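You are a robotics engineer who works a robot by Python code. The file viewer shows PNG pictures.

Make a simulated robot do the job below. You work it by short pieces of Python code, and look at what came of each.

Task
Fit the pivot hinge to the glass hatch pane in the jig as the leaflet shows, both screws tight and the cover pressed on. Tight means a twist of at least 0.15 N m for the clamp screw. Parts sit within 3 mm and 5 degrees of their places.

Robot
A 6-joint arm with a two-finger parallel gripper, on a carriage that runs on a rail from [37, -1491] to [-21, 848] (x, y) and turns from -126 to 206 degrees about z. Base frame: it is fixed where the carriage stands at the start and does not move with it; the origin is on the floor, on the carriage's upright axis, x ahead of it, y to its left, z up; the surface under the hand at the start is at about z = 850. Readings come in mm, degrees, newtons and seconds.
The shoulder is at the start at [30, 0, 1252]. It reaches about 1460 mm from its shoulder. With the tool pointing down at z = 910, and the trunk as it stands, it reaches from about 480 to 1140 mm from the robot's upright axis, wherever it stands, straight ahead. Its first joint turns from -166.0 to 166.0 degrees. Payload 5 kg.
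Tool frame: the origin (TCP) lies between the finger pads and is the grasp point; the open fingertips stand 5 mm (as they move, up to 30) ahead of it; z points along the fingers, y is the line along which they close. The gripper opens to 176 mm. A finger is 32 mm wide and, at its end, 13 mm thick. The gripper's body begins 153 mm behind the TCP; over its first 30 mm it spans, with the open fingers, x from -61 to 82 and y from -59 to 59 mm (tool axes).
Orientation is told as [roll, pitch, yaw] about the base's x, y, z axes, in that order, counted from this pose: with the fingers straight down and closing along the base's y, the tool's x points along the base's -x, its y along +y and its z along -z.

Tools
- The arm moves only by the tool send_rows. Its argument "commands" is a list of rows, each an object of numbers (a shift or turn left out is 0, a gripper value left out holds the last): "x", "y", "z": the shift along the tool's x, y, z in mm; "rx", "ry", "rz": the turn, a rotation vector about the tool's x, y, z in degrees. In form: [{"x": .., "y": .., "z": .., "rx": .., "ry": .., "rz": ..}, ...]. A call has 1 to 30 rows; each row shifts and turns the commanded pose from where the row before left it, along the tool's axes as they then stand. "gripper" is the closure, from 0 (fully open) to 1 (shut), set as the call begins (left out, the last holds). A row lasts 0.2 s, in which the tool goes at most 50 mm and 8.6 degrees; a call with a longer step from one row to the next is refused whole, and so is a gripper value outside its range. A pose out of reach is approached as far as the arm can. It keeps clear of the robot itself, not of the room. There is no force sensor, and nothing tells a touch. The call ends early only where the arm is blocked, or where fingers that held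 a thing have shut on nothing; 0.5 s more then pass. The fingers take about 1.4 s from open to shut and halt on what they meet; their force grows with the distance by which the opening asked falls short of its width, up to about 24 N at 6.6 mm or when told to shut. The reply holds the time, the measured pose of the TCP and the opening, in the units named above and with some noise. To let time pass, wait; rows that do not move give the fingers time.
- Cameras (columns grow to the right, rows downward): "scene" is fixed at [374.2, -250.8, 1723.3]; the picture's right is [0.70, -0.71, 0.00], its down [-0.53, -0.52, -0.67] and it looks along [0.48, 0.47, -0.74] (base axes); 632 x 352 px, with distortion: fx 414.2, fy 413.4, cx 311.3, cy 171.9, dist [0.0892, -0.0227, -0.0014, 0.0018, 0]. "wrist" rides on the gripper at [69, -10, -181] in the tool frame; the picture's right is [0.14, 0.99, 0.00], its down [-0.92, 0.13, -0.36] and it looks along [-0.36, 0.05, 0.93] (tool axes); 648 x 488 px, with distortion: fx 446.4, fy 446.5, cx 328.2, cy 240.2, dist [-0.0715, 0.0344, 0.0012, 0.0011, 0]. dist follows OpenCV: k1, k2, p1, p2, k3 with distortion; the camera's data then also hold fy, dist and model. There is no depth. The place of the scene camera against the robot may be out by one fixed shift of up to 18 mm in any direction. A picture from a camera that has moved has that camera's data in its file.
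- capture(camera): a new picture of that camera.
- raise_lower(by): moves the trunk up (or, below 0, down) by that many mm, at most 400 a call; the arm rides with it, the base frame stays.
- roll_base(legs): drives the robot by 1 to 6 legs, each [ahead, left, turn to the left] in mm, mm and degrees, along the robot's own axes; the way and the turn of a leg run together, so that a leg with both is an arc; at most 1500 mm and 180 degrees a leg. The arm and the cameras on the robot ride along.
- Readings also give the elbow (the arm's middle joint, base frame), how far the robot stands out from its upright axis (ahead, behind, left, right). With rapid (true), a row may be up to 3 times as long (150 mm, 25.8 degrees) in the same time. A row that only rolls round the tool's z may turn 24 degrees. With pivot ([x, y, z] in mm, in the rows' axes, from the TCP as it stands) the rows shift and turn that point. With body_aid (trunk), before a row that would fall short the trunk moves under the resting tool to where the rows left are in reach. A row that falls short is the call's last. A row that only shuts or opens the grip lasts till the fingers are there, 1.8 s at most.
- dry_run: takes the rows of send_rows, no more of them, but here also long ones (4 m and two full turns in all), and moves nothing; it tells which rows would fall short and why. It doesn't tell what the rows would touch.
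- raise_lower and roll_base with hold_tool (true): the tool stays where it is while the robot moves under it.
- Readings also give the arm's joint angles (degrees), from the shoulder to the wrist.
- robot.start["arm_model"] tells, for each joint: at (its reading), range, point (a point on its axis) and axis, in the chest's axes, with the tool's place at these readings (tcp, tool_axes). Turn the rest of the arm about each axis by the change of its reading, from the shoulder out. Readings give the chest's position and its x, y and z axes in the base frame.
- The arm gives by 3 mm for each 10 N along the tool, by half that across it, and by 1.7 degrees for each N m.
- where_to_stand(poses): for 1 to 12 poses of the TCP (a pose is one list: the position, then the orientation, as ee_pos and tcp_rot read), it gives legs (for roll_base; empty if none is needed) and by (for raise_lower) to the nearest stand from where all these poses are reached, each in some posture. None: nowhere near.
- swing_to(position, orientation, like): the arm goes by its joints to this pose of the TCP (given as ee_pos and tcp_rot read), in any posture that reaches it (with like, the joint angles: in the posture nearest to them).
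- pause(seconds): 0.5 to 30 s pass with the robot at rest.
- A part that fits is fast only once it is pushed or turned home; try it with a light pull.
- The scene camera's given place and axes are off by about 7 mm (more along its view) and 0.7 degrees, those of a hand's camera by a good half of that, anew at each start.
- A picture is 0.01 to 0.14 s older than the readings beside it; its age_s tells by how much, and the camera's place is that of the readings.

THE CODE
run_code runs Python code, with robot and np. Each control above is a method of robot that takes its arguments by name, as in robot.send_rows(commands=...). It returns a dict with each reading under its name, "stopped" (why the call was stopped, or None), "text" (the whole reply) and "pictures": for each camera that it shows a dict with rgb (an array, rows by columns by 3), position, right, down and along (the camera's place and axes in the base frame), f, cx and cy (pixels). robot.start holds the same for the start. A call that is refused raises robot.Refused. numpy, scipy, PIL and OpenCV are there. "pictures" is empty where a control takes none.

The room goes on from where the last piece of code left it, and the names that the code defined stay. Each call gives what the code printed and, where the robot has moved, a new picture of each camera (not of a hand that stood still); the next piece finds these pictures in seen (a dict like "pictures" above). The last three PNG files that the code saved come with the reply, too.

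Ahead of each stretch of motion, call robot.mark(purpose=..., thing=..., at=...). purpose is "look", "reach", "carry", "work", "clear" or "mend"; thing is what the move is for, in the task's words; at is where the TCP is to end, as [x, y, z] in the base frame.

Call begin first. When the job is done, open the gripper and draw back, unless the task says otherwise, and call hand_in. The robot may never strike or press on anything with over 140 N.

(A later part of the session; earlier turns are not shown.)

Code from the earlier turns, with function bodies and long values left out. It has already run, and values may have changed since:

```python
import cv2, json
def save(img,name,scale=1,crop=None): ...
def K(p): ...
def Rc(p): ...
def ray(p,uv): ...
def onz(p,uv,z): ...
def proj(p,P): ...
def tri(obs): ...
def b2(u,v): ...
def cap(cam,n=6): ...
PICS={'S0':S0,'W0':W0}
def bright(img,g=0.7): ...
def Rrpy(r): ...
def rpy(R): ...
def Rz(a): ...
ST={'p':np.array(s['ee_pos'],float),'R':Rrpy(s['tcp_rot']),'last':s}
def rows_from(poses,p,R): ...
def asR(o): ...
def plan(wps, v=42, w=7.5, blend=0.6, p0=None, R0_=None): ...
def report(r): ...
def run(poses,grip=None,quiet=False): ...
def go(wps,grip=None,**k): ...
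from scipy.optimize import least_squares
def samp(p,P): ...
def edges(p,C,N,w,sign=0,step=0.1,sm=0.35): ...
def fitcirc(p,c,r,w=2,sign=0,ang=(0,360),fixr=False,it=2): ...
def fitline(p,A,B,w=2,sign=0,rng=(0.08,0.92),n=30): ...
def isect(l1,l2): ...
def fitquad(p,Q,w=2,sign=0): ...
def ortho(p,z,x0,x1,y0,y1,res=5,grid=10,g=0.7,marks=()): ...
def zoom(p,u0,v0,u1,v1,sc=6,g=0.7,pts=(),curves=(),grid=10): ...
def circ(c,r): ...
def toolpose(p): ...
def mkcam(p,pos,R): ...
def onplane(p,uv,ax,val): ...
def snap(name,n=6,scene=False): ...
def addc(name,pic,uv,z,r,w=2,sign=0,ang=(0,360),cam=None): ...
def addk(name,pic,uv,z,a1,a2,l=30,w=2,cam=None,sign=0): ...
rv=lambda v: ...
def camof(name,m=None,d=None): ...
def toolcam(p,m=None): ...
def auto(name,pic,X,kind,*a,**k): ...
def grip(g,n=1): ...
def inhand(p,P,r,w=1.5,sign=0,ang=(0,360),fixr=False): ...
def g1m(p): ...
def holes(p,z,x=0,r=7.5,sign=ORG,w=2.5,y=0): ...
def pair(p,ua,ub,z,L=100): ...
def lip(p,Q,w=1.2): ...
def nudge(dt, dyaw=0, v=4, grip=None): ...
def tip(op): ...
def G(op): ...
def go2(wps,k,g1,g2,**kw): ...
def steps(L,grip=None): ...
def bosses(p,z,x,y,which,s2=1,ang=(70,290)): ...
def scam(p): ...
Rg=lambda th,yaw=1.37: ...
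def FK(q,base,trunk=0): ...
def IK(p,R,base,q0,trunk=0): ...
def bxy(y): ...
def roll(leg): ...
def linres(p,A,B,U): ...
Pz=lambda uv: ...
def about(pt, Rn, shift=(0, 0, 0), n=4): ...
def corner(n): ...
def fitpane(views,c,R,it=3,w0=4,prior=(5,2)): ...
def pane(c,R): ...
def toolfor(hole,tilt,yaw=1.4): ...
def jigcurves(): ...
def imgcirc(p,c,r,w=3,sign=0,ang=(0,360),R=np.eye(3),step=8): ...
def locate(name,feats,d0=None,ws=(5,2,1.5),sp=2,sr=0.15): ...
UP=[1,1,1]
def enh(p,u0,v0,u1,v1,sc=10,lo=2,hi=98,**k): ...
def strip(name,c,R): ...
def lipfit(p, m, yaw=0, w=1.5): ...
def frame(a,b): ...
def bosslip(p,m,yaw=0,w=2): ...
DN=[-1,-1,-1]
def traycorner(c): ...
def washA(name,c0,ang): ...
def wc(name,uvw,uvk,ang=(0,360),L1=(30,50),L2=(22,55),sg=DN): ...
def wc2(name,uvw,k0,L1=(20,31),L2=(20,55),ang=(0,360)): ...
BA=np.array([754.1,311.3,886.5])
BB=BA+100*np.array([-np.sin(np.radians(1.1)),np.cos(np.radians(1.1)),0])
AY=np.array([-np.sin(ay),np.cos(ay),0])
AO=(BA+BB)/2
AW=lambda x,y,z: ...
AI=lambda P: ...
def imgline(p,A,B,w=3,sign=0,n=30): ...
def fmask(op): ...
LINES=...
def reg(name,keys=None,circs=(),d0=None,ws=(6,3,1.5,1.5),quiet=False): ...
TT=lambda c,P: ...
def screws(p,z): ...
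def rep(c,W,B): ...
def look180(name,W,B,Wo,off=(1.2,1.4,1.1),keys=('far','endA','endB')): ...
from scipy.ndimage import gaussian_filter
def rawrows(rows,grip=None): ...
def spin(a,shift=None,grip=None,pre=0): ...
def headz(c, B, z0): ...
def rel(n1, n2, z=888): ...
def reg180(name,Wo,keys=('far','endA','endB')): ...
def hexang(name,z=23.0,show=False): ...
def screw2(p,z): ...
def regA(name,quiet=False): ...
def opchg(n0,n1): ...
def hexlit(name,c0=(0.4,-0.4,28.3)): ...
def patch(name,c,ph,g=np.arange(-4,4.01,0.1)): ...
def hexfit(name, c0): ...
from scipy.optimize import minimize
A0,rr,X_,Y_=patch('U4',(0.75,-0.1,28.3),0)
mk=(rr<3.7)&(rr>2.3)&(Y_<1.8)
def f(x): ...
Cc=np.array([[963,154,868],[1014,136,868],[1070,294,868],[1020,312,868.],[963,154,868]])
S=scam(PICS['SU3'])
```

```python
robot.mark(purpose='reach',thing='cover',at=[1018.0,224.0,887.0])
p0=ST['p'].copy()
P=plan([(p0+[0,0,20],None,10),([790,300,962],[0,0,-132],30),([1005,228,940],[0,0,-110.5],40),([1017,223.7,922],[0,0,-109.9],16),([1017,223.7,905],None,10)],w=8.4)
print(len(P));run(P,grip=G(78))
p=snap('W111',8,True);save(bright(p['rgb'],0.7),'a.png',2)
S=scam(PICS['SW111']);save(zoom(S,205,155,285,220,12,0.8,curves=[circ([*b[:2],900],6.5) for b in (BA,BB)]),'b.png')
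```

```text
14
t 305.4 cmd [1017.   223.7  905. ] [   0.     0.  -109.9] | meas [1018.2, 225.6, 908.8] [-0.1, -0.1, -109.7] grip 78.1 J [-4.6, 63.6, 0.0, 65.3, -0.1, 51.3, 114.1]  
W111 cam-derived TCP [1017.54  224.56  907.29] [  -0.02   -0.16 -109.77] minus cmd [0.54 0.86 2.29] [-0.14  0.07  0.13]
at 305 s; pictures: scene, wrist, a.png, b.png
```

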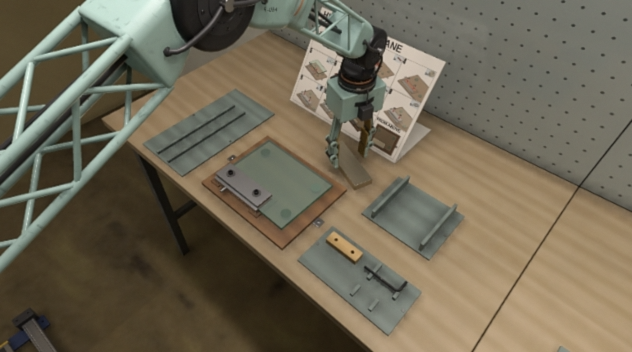

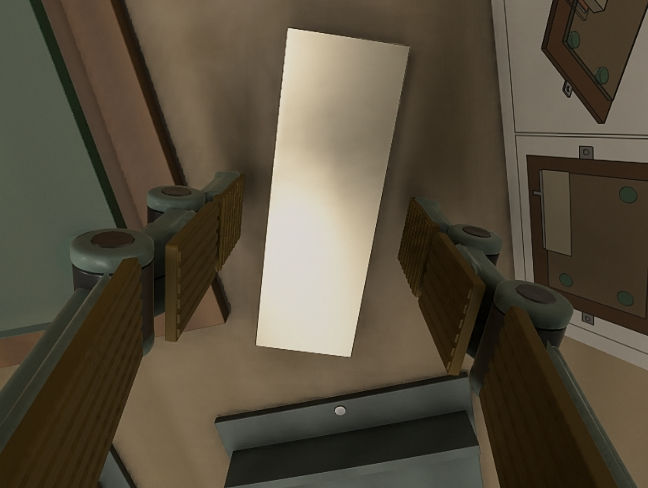

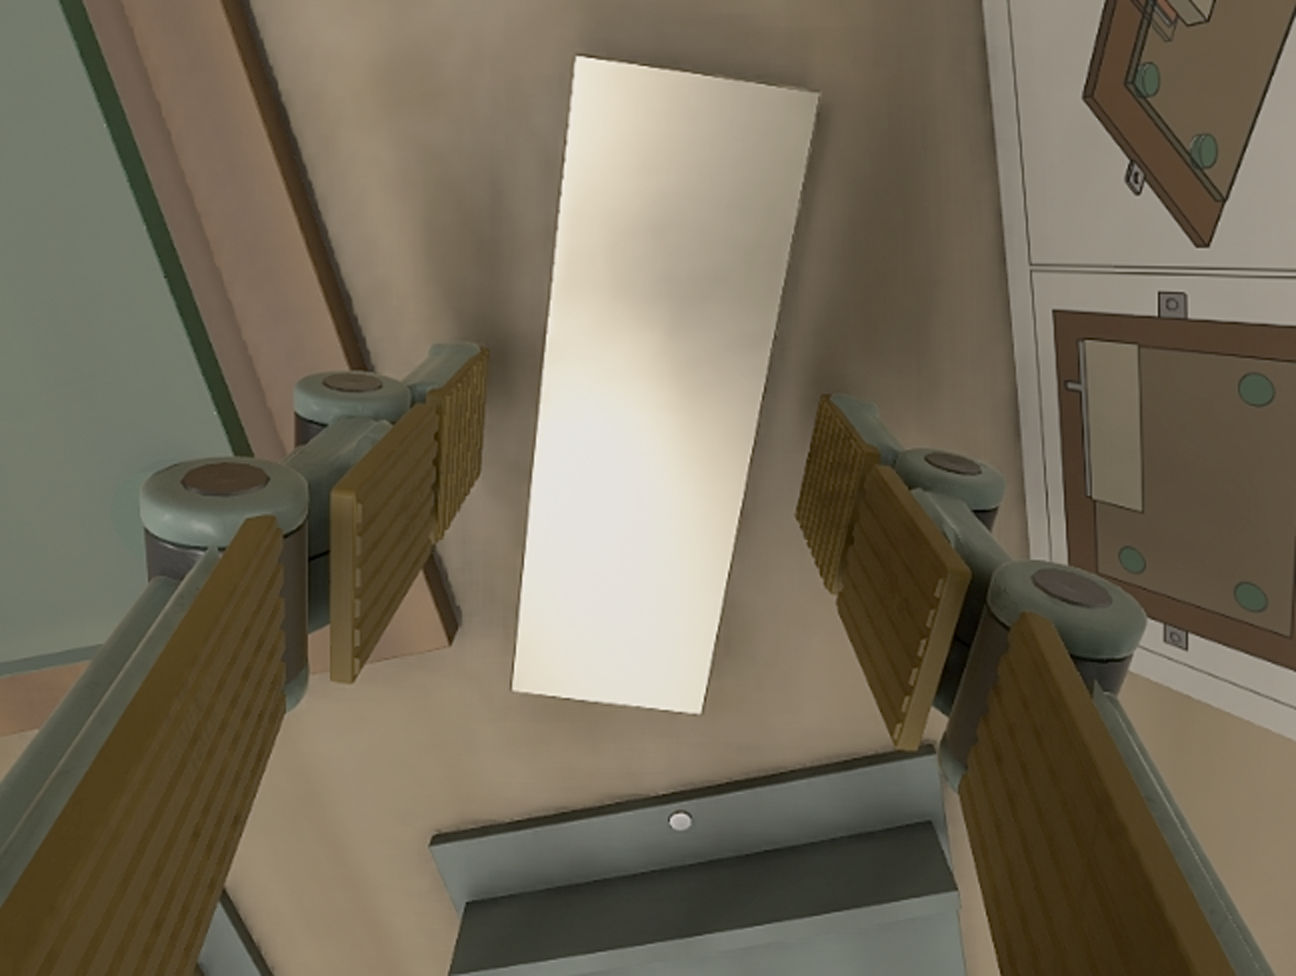

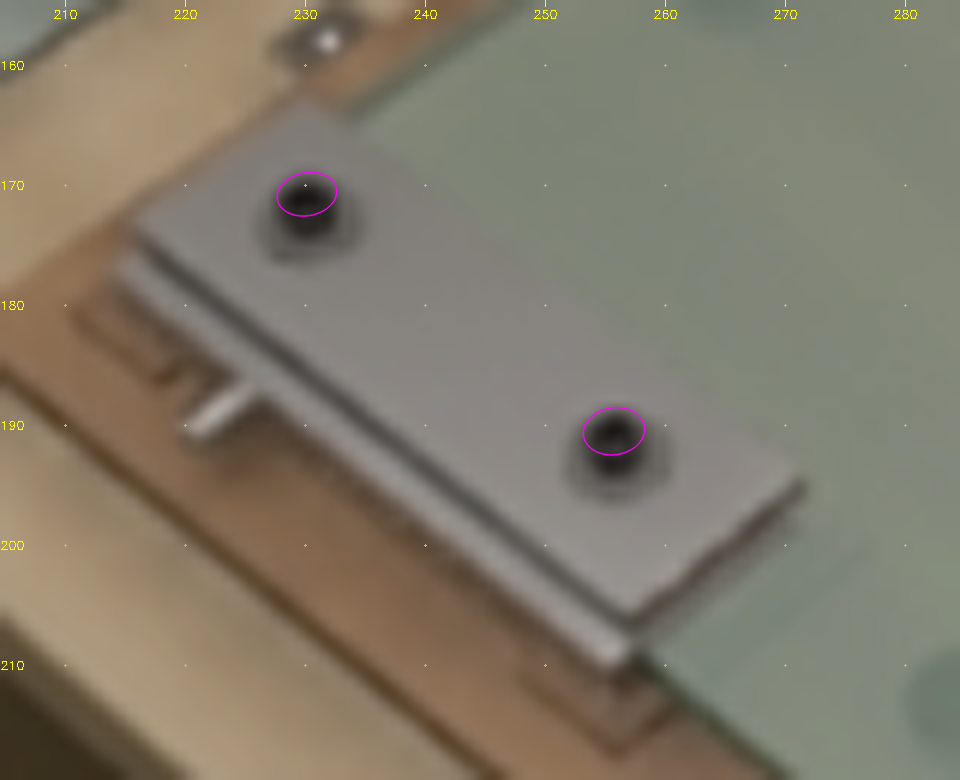

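```python
def cover(name,z,c=(0,0),L=168,W=56,w=3,rng=(0.05,0.33,0.67,0.95),sg=DN):
    tc=toolcam(PICS[name]);x,y=c;P=[np.array([x+a*L/2,y+b*W/2,z]) for a,b in ((1,1),(1,-1),(-1,-1),(-1,1))]
    ls=[fitline(tc,P[i],P[(i+1)%4],w,sg,rng=rng if i%2 else (0.08,0.92)) for i in range(4)]
    K_=np.array([np.array(isect(ls[i-1],ls[i]))[:2] for i in range(4)]);ax=(K_[0]+K_[1]-K_[2]-K_[3])/2
    print(name,'corners',K_.round(2).tolist(),'\n centre',K_.mean(0),'sides',[round(float(np.linalg.norm(K_[i]-K_[(i+1)%4])),2) for i in range(4)],'angle %.2f'%np.degrees(np.arctan2(ax[1],ax[0])),'e',[round(float(l[2]),2) for l in ls]);return K_
K1=cover('W111',41)
```

```text
W111 corners [[81.58, 27.75], [81.6, -27.66], [-85.81, -27.68], [-86.1, 27.19]] 
 centre [-2.18 -0.1 ] sides [55.41, 167.41, 54.87, 167.68] angle 0.10 e [0.04, 0.04, 0.07, 0.05]
at 305 s; pictures: none, as the robot has not moved
```

```python
nudge([-2.2,-0.1,19.5],dyaw=-0.1,v=8)
snap('W112');K2=cover('W112',21.5)
assert abs(K2.mean(0)[0])<2.5
r=grip(G(46));p=snap('W113',10);K3=cover('W113',21.5,c=(K2.mean(0)[0],0),L=167.5,W=55.2,w=2,rng=(0.03,0.3,0.7,0.97))
save(zoom(p,180,0,480,400,3,0.8,grid=20),'a.png')
```

```text
t 306.6 cmd [1016.16  221.67  885.5 ] [   0.    0. -110.] | meas [1016.8, 222.5, 888.9] [0.0, -0.1, -109.7] grip 78.1 J [-4.5, 64.5, 0.0, 65.7, -0.1, 49.8, 113.9]  
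W112 cam-derived TCP [1017.63  222.1   888.55] [  -0.1    -0.14 -109.75] minus cmd [1.48 0.44 3.05] [-0.1   0.14  0.24]
W112 corners [[84.24, 28.46], [84.27, -27.12], [-83.71, -27.07], [-83.8, 27.93]] 
 centre [0.25 0.55] sides [55.57, 167.98, 55.0, 168.04] angle 0.08 e [0.03, 0.05, 0.05, 0.05]
t 307.4 cmd [1016.16  221.67  885.5 ] [   0.    0. -110.] | meas [1016.7, 222.5, 889.1] [0.0, -0.1, -109.7] grip 56.3 J [-4.5, 64.5, 0.0, 65.7, -0.1, 49.8, 114.0]  
W113 cam-derived TCP [1017.58  222.14  888.76] [  -0.05   -0.14 -109.75] minus cmd [1.42 0.47 3.26] [-0.12  0.09  0.25]
W113 corners [[84.19, 28.0], [84.25, -27.7], [-83.6, -27.63], [-83.64, 27.26]] 
 centre [ 0.3  -0.01] sides [55.7, 167.85, 54.89, 167.84] angle 0.12 e [0.03, 0.05, 0.07, 0.04]
at 307 s; pictures: scene, wrist, a.png
```

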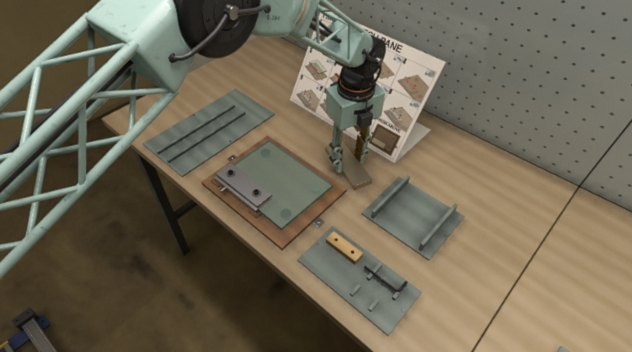

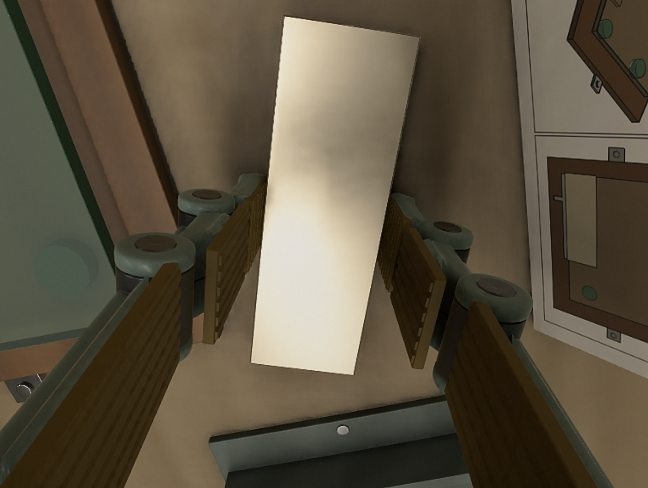

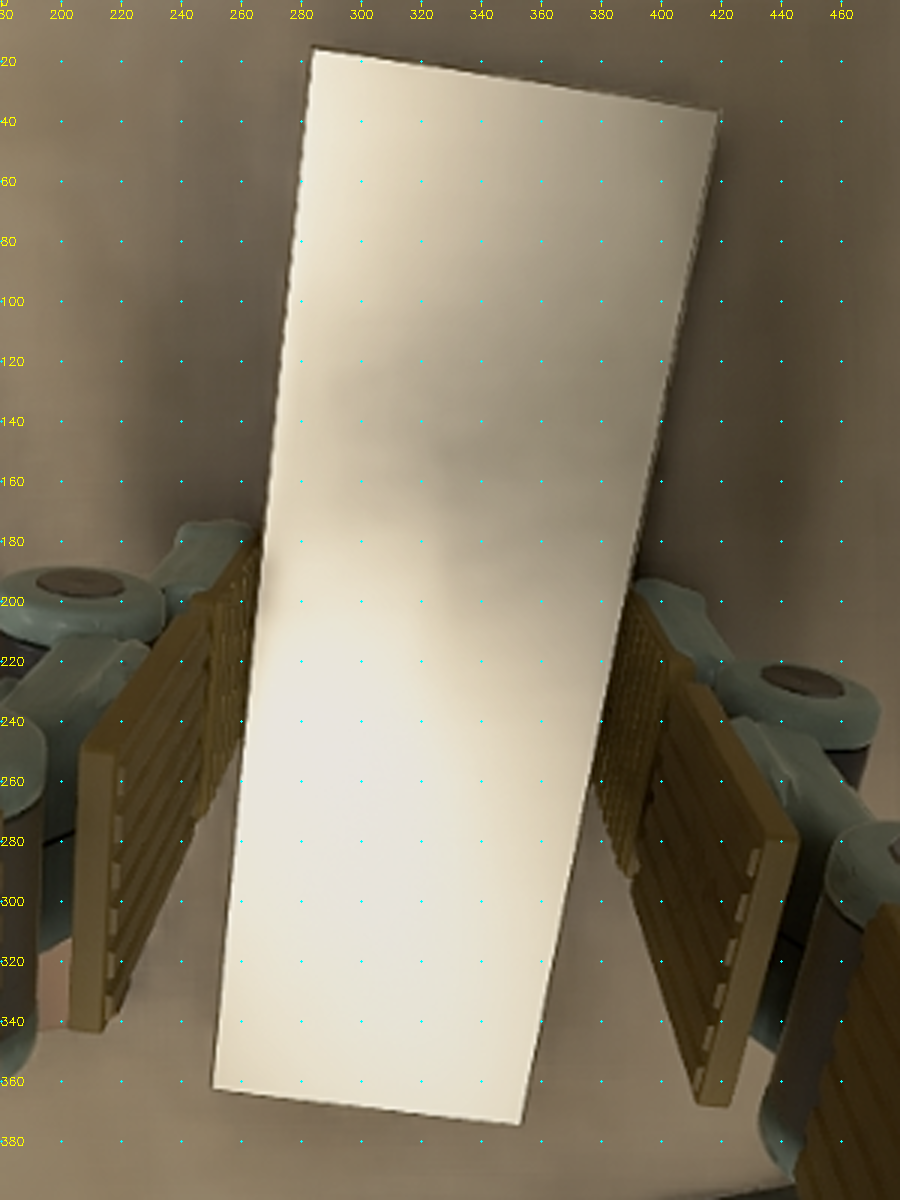

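```python
robot.mark(purpose='carry',thing='cover',at=[753.0,361.0,924.0])
p0=ST['p'].copy()
go([(p0+[0,0,22],None,12),([985,255,940],[0,0,-104],30),([822,360.5,948],[0,0,-89.1],40)],w=8.4)
p=snap('W114',10,True);K4=cover('W114',21.5,c=(0.3,0),L=167.8,W=55.2,w=1.5,rng=(0.03,0.3,0.7,0.97),sg=0)
c=camof('W114',None,np.zeros(6))
save(zoom(c,0,0,648,488,2,0.7,curves=[np.linspace(*l,20) for l in LINES.values()],grid=50),'a.png')
```

```text
t 309.9 cmd [822.  360.5 948. ] [  0.    0.  -89.1] | meas [820.3, 360.3, 951.7] [0.2, -0.1, -89.0] grip 56.3 J [-15.2, 48.6, 0.0, 96.9, -0.3, 34.3, 104.0]  
W114 cam-derived TCP [820.59 359.59 951.8 ] [  0.3  -0.2 -88.9] minus cmd [-1.41 -0.91  3.8 ] [-0.19 -0.3   0.2 ]
W114 corners [[84.19, 27.72], [84.26, -27.58], [-83.5, -27.63], [-83.67, 27.27]] 
 centre [ 0.32 -0.05] sides [55.3, 167.75, 54.91, 167.86] angle 0.09 e [0.02, 0.04, 0.06, 0.03]
at 310 s; pictures: scene, wrist, a.png
```

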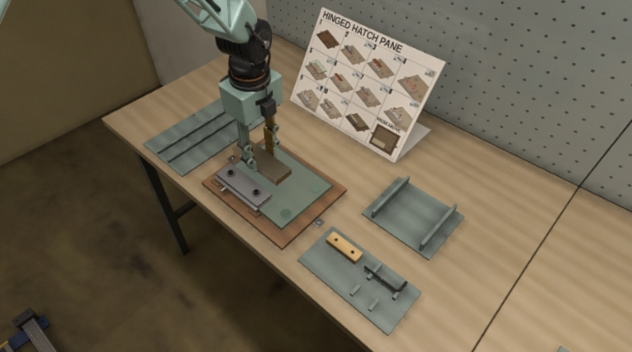

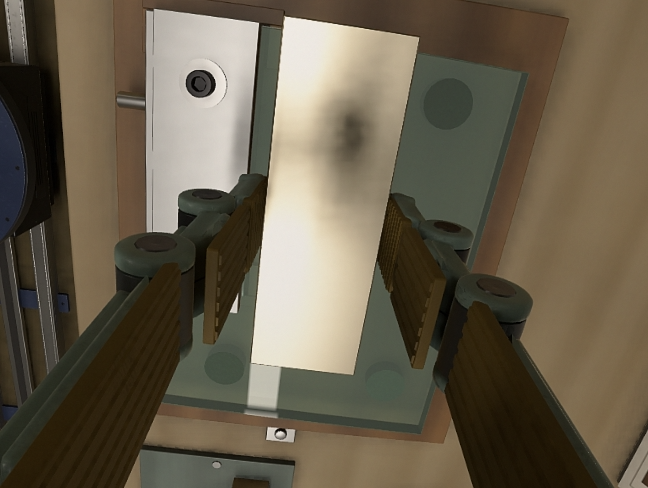

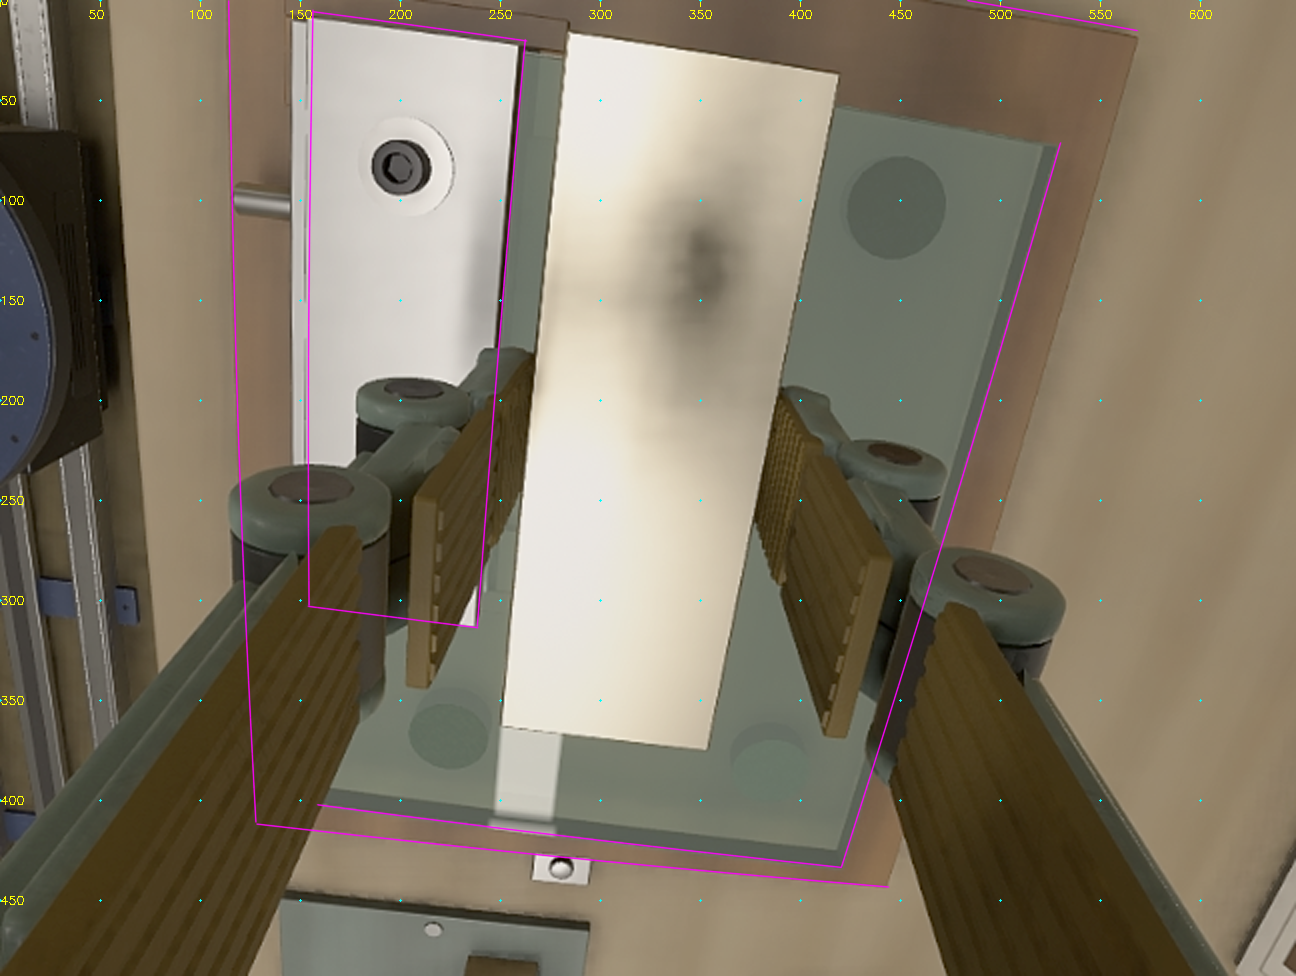

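```python
LINES0=dict(LINES);fmask0=fmask
def fmask(op):
    if op<50: return fmask0(op)
    m=np.zeros((488,648),np.uint8)
    for F in ([(268,175),(238,171),(228,188),(176,186),(176,230),(112,232),(112,290),(0,405),(0,488),(140,488),(182,360),(196,322),(202,346),(218,346),(232,300),(262,245)],[(388,191),(418,194),(428,218),(476,220),(476,272),(536,282),(536,340),(648,455),(648,488),(520,488),(445,395),(430,350),(424,372),(408,370),(376,262)],[(284,16),(419,36),(354,375),(251,363)]): cv2.fillPoly(m,[np.array(F,np.int32)],1)
    return cv2.dilate(m,np.ones((7,7),np.uint8))
LINES['endA2']=(AW(20,-82.35,890),AW(25,-82.35,890))
c=reg('W114',['far','endB','endA2'],d0=[1.3,1.3,1,0,0,0],ws=(2,1.5,1.2,1.2))
for k_ in ('near','jnear','jleft','jright','pleft','pfar'):
    P,U,N=imgline(c,*LINES0[k_],2.5,n=60);Ui=U.round().astype(int);ok=fmask(56)[Ui[:,1],Ui[:,0]]==0;print(k_,ok.sum(),np.percentile(((proj(c,P)-U)*N).sum(1)[ok],(20,50,80)))
save(zoom(c,130,0,290,130,8,1,curves=[np.linspace(*l,20) for l in LINES.values()]+[circ([*BB[:2],900],6.5)],grid=20),'a.png')
save(zoom(c,205,280,275,330,12,1,curves=[np.linspace(*l,20) for l in LINES.values()],grid=20),'b.png')
```

```text
W114 d [ 1.62  1.09  2.16 -0.02  0.   -0.15] tcp [822.21 360.68 953.96] [  0.3   -0.22 -89.05] minus cmd [0.21 0.18 5.96]
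  res [('far', 14, -0.0, 0.1), ('endB', 30, 0.0, 0.0), ('endA2', 10, 0.02, 0.02)]
near 38 [-0.7 -0.4 -0.2]
jnear 26 [-0.2  0.   0.2]
jleft 53 [-1.6 -1.3 -0.8]
jright 9 [-1.94 -0.4  -0.22]
pleft 57 [-1.6  -1.3  -0.72]
pfar 11 [2.  2.1 2.1]
at 310 s; pictures: a.png, b.png
```

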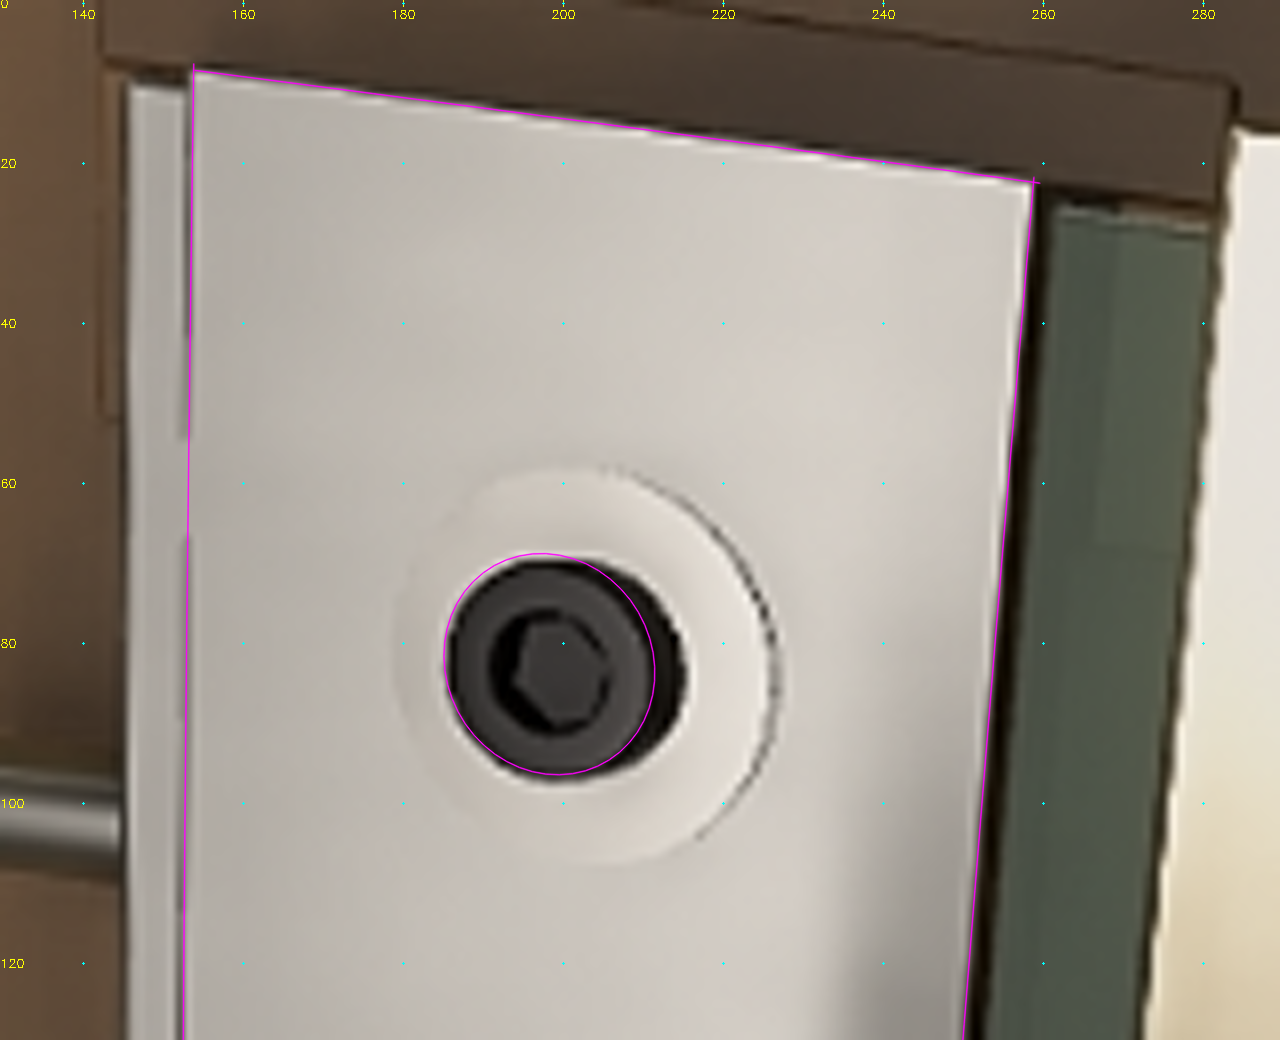

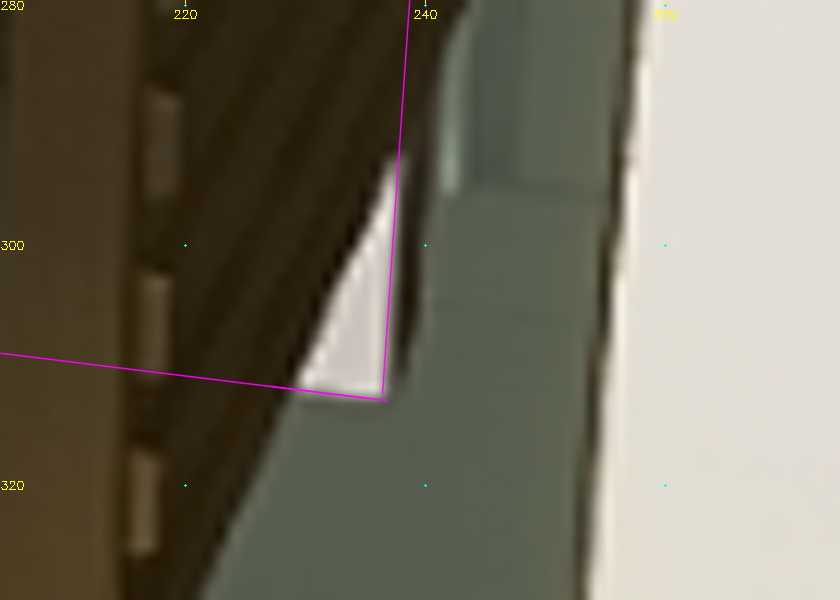

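```python
def refit(c,A,B,w=2.5,M=None):
    M=fmask(56);A=np.array(A,float);B=np.array(B,float)
    for ww in (w,1.2):
        P,U,N=imgline(c,A,B,ww,n=80);Ui=U.round().astype(int);ok=M[np.clip(Ui[:,1],0,487),np.clip(Ui[:,0],0,647)]==0;E=onz(c,U[ok],A[2])
        d=(B-A)/np.linalg.norm(B-A);n=np.array([-d[1],d[0],0]);s=(E-A)@d/np.linalg.norm(B-A);e=(E-A)@n
        o=least_squares(lambda x:x[0]*(1-s)+x[1]*s-e,[np.median(e)]*2,loss='cauchy',f_scale=0.15);A,B=A+n*o.x[0],B+n*o.x[1]
    print(ok.sum(),AI(A),AI(B),'e %.2f'%np.median(np.abs(o.fun)));return A,B
LINES['v_jnear']=refit(c,AW(-59.2,-30,860),AW(-60,88,860))
LINES['v_jleft']=refit(c,AW(-20,-199.4,860),AW(120,-198,860))
LINES['v_pleft']=refit(c,AW(-15,-168.2,880),AW(100,-169.8,880))
LINES['v_lip']=refit(c,onz(c,(145.5,12),883),onz(c,(146.5,228),883))
LINES['v_lipend']=refit(c,onz(c,(147.5,10.2),883),onz(c,(150.5,10.6),883),1.5)
LINES['v_pright']=refit(c,onz(c,(420,54),880),onz(c,(520,71),880))
a_,b_=LINES['v_pright'];LINES['v_pright']=(a_+(a_-b_)*1.4,a_+(b_-a_)*0.3)
print(AI(onz(c,(275,27),880)),AI(LINES['v_pright'][0]))
VK=['v_jnear','v_jleft','v_pleft','v_lip','v_lipend','v_pright']
PC=AW(-0.13,-0.33,890)
print('plate centre',PC)
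go([([765,360.5,948],None,30),([752.7,360.5,943],None,10),([752.7,360.5,929.0],None,6)])
p=snap('W115',10,True);K5=cover('W115',21.7,c=(0.3,0),L=167.8,W=55.2,w=1.0,rng=(0.03,0.3,0.7,0.97),sg=0)
c=camof('W115',None,np.array([1.5,1,1.5,0,0,-0.1]))
save(zoom(c,0,0,648,488,2,0.7,curves=[np.linspace(*LINES[k_],20) for k_ in VK],grid=50),'a.png')
```

```text
78 [-59.18 -30.   860.  ] [-59.8  88.  860. ] e 0.06
79 [ -19.99 -199.97  860.  ] [ 120.01 -199.44  860.  ] e 0.20
73 [ -15.01 -168.71  880.  ] [  99.98 -170.95  880.  ] e 0.18
80 [-32.74  79.91 883.  ] [-31.84 -36.72 883.  ] e 0.06
80 [-31.74  80.82 883.  ] [-30.22  80.82 883.  ] e 0.00
70 [109.    78.95 880.  ] [163.78  78.   880.  ] e 0.05
[ 32.63  81.29 880.  ] [ 32.3   80.29 880.  ]
plate centre [753.02 360.96 890.  ]
t 311.7 cmd [752.7 360.5 929. ] [  0.    0.  -89.1] | meas [752.5, 360.2, 929.9] [0.2, -0.1, -88.5] grip 56.3 J [-16.4, 46.8, 0.0, 106.7, -0.1, 26.3, 104.6]  
W115 cam-derived TCP [751.91 360.01 930.2 ] [  0.21  -0.06 -88.56] minus cmd [-0.79 -0.49  1.2 ] [-0.05 -0.21  0.54]
W115 corners [[84.21, 27.77], [84.26, -27.43], [-83.55, -27.58], [-83.86, 27.33]] 
 centre [0.27 0.02] sides [55.21, 167.81, 54.91, 168.07] angle 0.10 e [0.02, 0.05, 0.07, 0.03]
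at 312 s; pictures: scene, wrist, a.png
```

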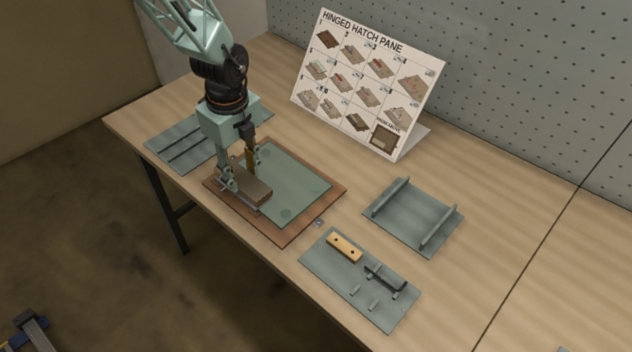

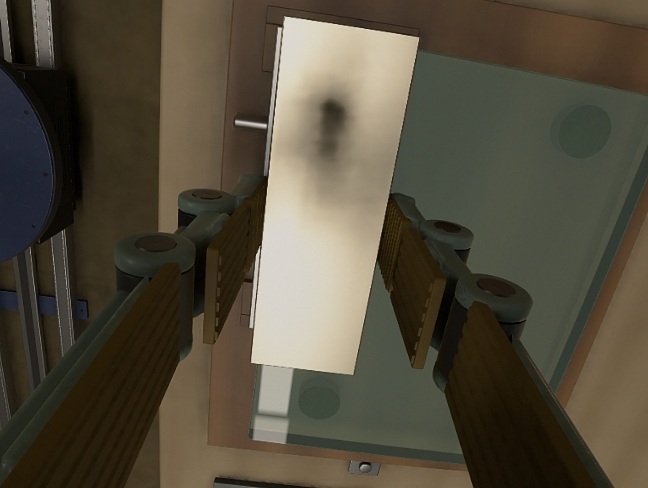

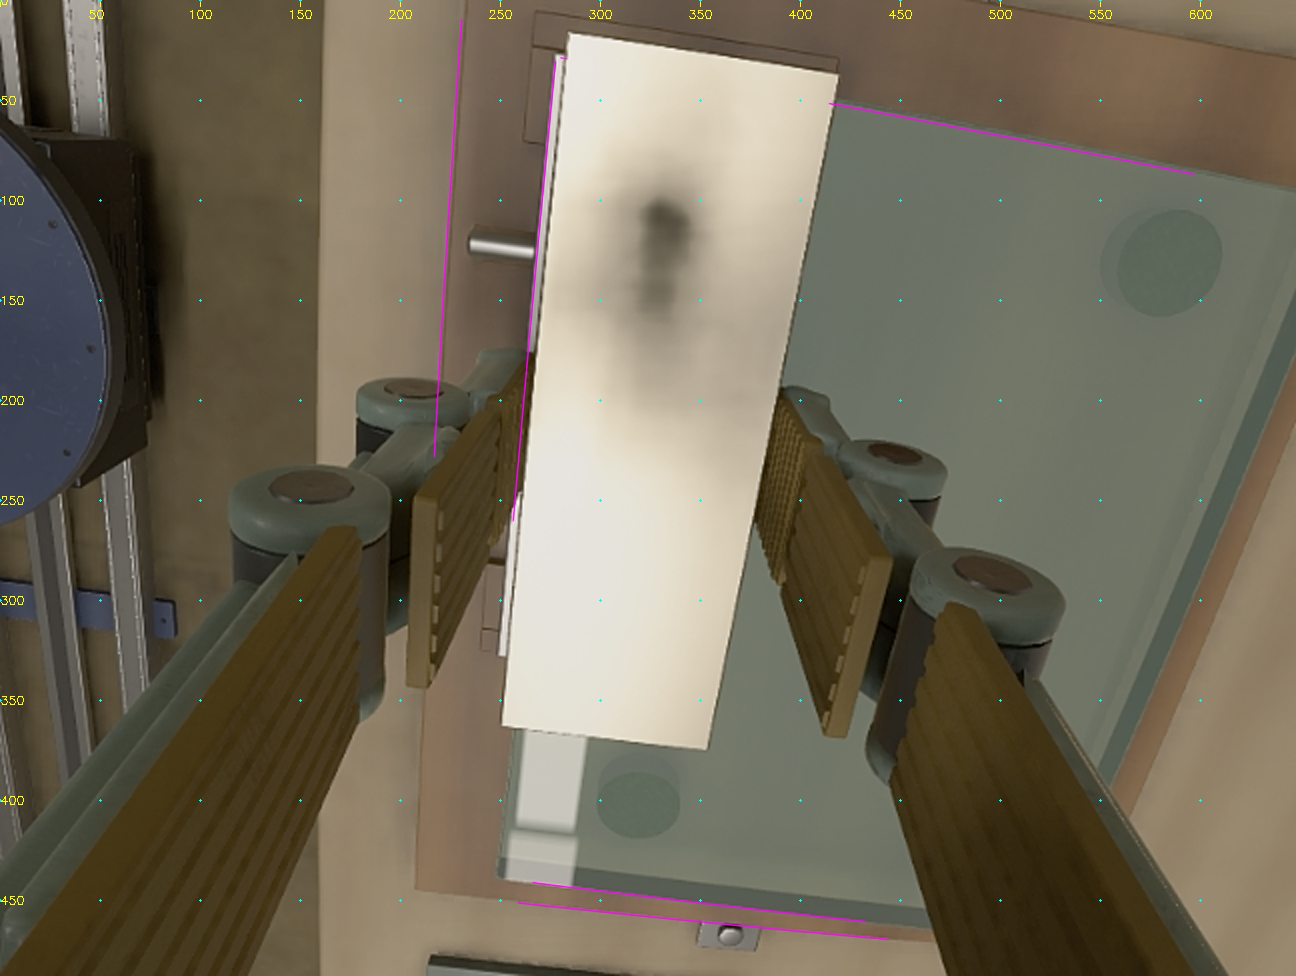

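```python
for z in (883,880,878):
    print('z',z)
    for n,w,rng in (('W60',1.2,(0.05,0.95)),('W61',1.2,(0.05,0.95)),('W82',1.2,(0.05,0.95)),('W114',2.8,(0.3,0.98))):
        c=camof(n);l=fitline(c,AW(-35,-80,z),AW(-35,80,z),w,DN,rng=rng);s=''
        for sg in (-1,1):
            if n=='W114' and sg<0: continue
            xm=(AI(l[0])[0] if sg<0 else AI(l[1])[0])
            P=np.linspace(AW(xm+1.2,80*sg,z),AW(xm+2.8,80*sg,z),6);E,m=edges(c,P,np.tile(AY*sg,(6,1)),2.5,DN);s+=' end %.2f'%np.median((E-AO)@AY)
        print('  ',n,AI(l[0])[0].round(2),AI(l[1])[0].round(2),'e %.2f'%l[2],s)
```

```text
z 883
   W60 -33.71 -34.17 e 0.03  end -80.34 end 80.01
   W61 -33.73 -34.11 e 0.05  end -80.90 end 80.24
   W82 -33.74 -33.88 e 0.04  end -79.80 end 81.25
   W114 -31.77 -32.54 e 0.05  end 80.84
z 880
   W60 -33.24 -33.64 e 0.04  end -81.51 end 81.41
   W61 -33.3 -33.69 e 0.06  end -81.52 end 81.71
   W82 -33.32 -33.46 e 0.04  end -81.52 end 81.79
   W114 -32.9 -33.68 e 0.04  end 81.05
z 878
   W60 -32.92 -33.31 e 0.04  end -82.28 end 82.34
   W61 -33.0 -33.42 e 0.05  end -81.94 end 82.68
   W82 -33.05 -33.18 e 0.04  end -82.66 end 82.15
   W114 -33.65 -34.44 e 0.03  end 81.19
at 312 s; pictures: none, as the robot has not moved
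```

```python
LINES['lip']=(AW(-33.2,-81,879.7),AW(-33.65,81,879.7))
LINES['lipA']=(AW(-32.7,-82.1,879.7),AW(-31.7,-82.1,879.7));LINES['lipB']=(AW(-33.0,81.2,879.7),AW(-31.8,81.2,879.7))
def lipfit(name,z,x=0,y=0,zc=21.7):
    p=PICS[name];tc=toolcam(p);o=np.array(tc['position'])
    l=fitline(tc,[x-81,y-33.35,z],[x+81,y-33.35,z],1.6,UP,rng=(0.02,0.3,0.66,0.98));a,b=l[:2];d=(b-a)/np.linalg.norm(b-a);ends=[]
    for q,sg in ((a,-1),(b,1)):
        P=q+np.linspace(0.6,1.3,5)[:,None]*np.array([0,1,0]);E,m=edges(tc,P,np.tile(d*sg,(5,1)),4,DN);ends.append(q+d*np.median((E-q)@d))
    k=163.3/np.linalg.norm(ends[1]-ends[0]);a,b=[o+(e-o)*k for e in ends];m=(a+b)/2;ang=np.degrees(np.arctan2(*(b-a)[[1,0]]))
    print(name,'plate centre, tool',np.round(m[:2]+[0,33.35],2),'angle %.2f'%(ang+0.05),'plate top at tool z %.2f'%(m[2]-10.3),'cover top above plate %.2f'%(m[2]-10.3-zc),'e %.2f'%l[2]);return m
lipfit('W115',52)
c=reg('W115',['v_jnear','v_jleft','v_pleft','lip','v_pright'],d0=[1.2,0.5,1.5,0,0,-0.1],ws=(2,1.5,1.2,1.2));print(TT(c,PC))
save(zoom(toolcam(PICS['W115']),255,10,305,60,12,1),'a.png');save(zoom(toolcam(PICS['W115']),230,300,280,350,12,1),'b.png')
S=scam(PICS['SW115']);save(zoom(S,205,150,285,222,12,0.8),'c.png')
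```

```text
W115 plate centre, tool [0.5  0.06] angle 0.14 plate top at tool z 40.89 cover top above plate 19.19 e 0.05
W115 d [ 0.97  0.55  1.03 -0.09 -0.04 -0.04] tcp [752.88 360.56 931.23] [  0.25  -0.15 -88.6 ] minus cmd [0.18 0.06 2.23]
  res [('v_jnear', 24, 0.1, 0.1), ('v_jleft', 30, -0.0, 0.1), ('v_pleft', 30, 0.05, 0.2), ('lip', 19, -0.1, 0.11), ('v_pright', 28, -0.0, 0.09)]
[ 0.5  -0.04 41.23]
at 312 s; pictures: a.png, b.png, c.png
```

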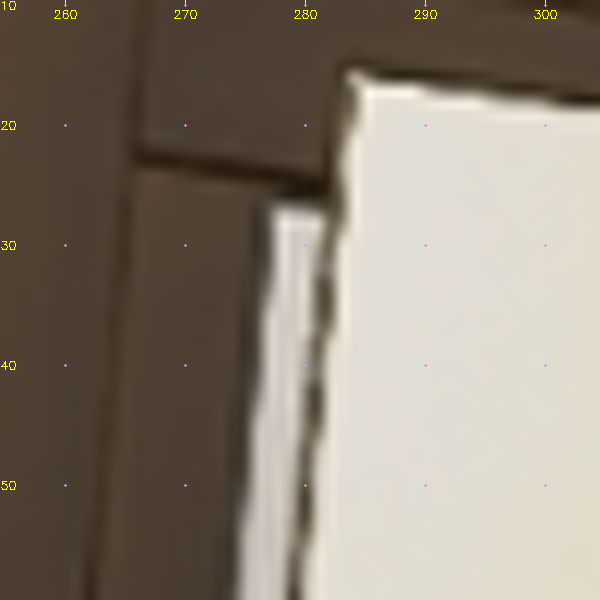

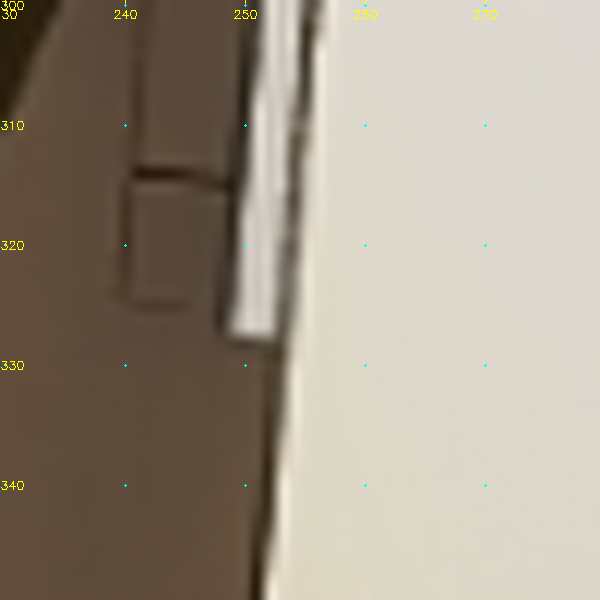

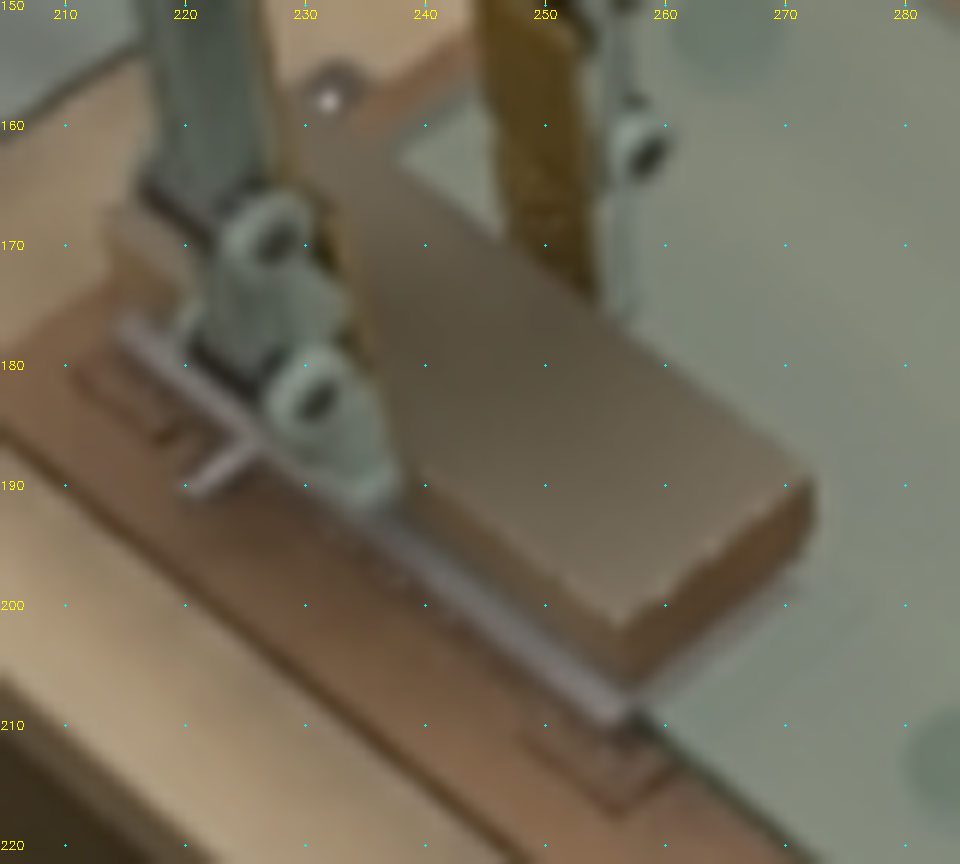

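```python
steps([[0.1,-0.1,1.5],[0,0,1.3],[0,0,1.2],[0,0,1.0]])
def cv(name,z):
    p=snap(name,10,True);K_=cover(name,21.7,c=(0.3,0),L=167.8,W=55.2,w=1.0,rng=(0.03,0.3,0.7,0.97),sg=DN);lipfit(name,z)
    c=reg(name,['v_jnear','v_jleft','v_pleft','lip','v_pright'],ws=(5,3,1.5,1.2));print('plate centre by edges',TT(c,PC));return c
c=cv('W116',47)
```

```text
t 312.6 cmd [752.6 360.6 924. ] [  0.    0.  -89.1] | meas [753.9, 359.2, 925.5] [0.2, -0.1, -88.6] grip 56.3 J [-16.4, 47.2, 0.0, 106.7, -0.1, 26.0, 104.6]  
W116 cam-derived TCP [751.87 360.58 923.91] [  0.18  -0.06 -88.58] minus cmd [-0.73 -0.02 -0.09] [-0.06 -0.18  0.52]
W116 corners [[84.22, 27.76], [84.26, -27.48], [-83.53, -27.52], [-83.79, 27.34]] 
 centre [0.29 0.02] sides [55.24, 167.79, 54.86, 168.01] angle 0.08 e [0.02, 0.06, 0.08, 0.03]
W116 plate centre, tool [ 0.69 -0.2 ] angle 0.10 plate top at tool z 36.03 cover top above plate 14.33 e 0.05
W116 d [ 1.28 -0.26  2.31 -0.09 -0.04 -0.05] tcp [753.15 360.32 926.21] [  0.22  -0.15 -88.64] minus cmd [ 0.55 -0.28  2.21]
  res [('v_jnear', 23, 0.1, 0.1), ('v_jleft', 29, 0.01, 0.1), ('v_pleft', 30, -0.0, 0.1), ('lip', 20, -0.1, 0.1), ('v_pright', 30, 0.01, 0.09)]
plate centre by edges [ 0.74 -0.26 36.21]
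at 313 s; pictures: scene, wrist
```

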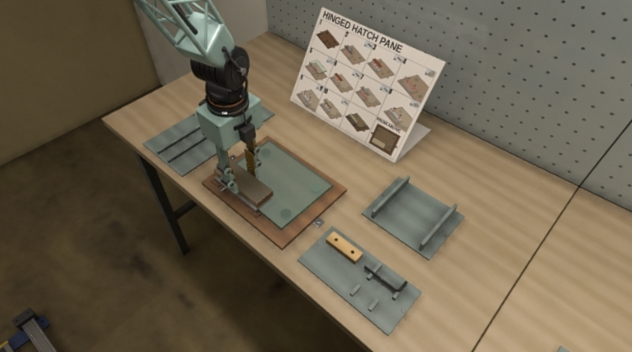

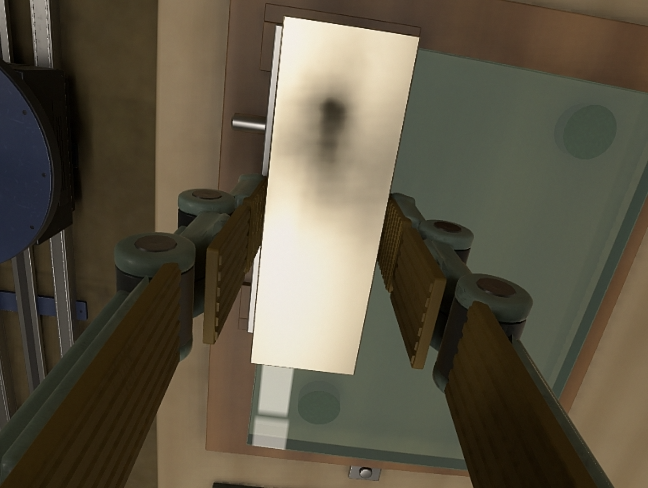

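```python
robot.mark(purpose='work',thing='cover',at=[753.0,361.0,922.0])
steps([[0.25,-0.1,1.5],[0,0,1.5],[0,0,1.5],[0,0,1.5],[0,0,0]])
c=cv('W117',44)
```

```text
t 313.7 cmd [752.49 360.85 918.  ] [  0.    0.  -89.1] | meas [753.1, 361.4, 923.6] [0.2, -0.2, -88.5] grip 56.3 J [-16.5, 47.4, 0.0, 106.6, -0.4, 25.9, 105.0]  
W117 cam-derived TCP [751.04 359.54 921.77] [  0.14  -0.2  -88.6 ] minus cmd [-1.45 -1.31  3.77] [-0.2  -0.14  0.5 ]
W117 corners [[84.24, 27.7], [84.27, -27.52], [-83.56, -27.53], [-83.82, 27.34]] 
 centre [ 0.28 -0.  ] sides [55.22, 167.83, 54.87, 168.05] angle 0.06 e [0.02, 0.05, 0.08, 0.04]
W117 plate centre, tool [0.38 0.04] angle 0.10 plate top at tool z 33.88 cover top above plate 12.18 e 0.05
W117 d [ 1.87  1.25  2.12 -0.14 -0.06 -0.02] tcp [752.92 360.79 923.89] [  0.2   -0.34 -88.62] minus cmd [ 0.42 -0.06  5.89]
  res [('v_jnear', 23, 0.11, 0.11), ('v_jleft', 30, 0.0, 0.09), ('v_pleft', 30, -0.01, 0.1), ('lip', 19, -0.1, 0.1), ('v_pright', 29, 0.02, 0.08)]
plate centre by edges [ 0.37 -0.01 33.88]
at 314 s; pictures: scene, wrist
```

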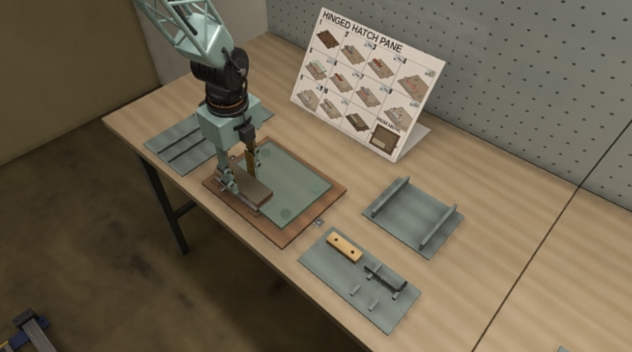

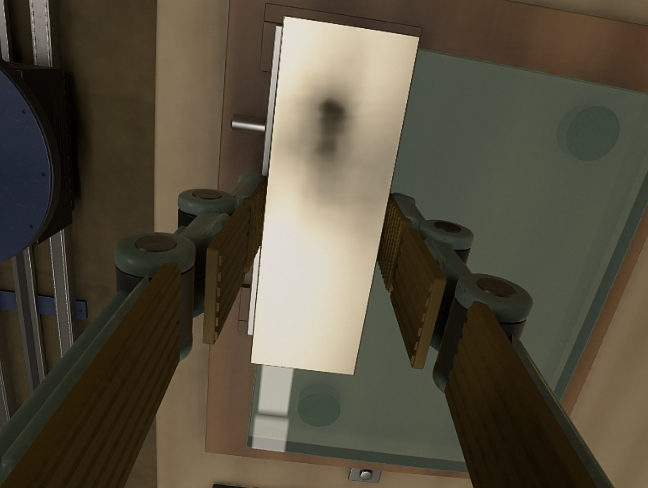

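```python
steps([[0,0,2],[0,0,2],[0,0,2],[0,0,0],[0,0,0]])
c=cv('W118',44)
```

```text
t 314.8 cmd [752.49 360.85 912.  ] [  0.    0.  -89.1] | meas [752.4, 361.4, 920.5] [0.0, 0.1, -88.4] grip 56.3 J [-16.4, 47.6, 0.0, 106.3, 0.0, 26.1, 104.5]  
W118 cam-derived TCP [753.01 358.99 920.1 ] [ -0.02  -0.09 -88.55] minus cmd [ 0.51 -1.85  8.1 ] [-0.09  0.01  0.55]
W118 corners [[84.36, 27.93], [84.35, -27.68], [-84.89, -27.74], [-85.37, 27.67]] 
 centre [-0.39  0.04] sides [55.62, 169.24, 55.41, 169.73] angle 0.05 e [0.02, 0.05, 0.09, 0.05]
W118 plate centre, tool [0.26 0.13] angle 0.11 plate top at tool z 32.18 cover top above plate 10.48 e 0.04
W118 d [-0.01  1.82  1.97 -0.15 -0.02 -0.04] tcp [753.   360.81 922.07] [ -0.    -0.24 -88.6 ] minus cmd [ 0.5  -0.03 10.07]
  res [('v_jnear', 23, 0.1, 0.1), ('v_jleft', 30, 0.01, 0.1), ('v_pleft', 30, 0.0, 0.1), ('lip', 19, -0.1, 0.1), ('v_pright', 29, 0.0, 0.09)]
plate centre by edges [ 0.28  0.03 32.07]
at 315 s; pictures: scene, wrist
```

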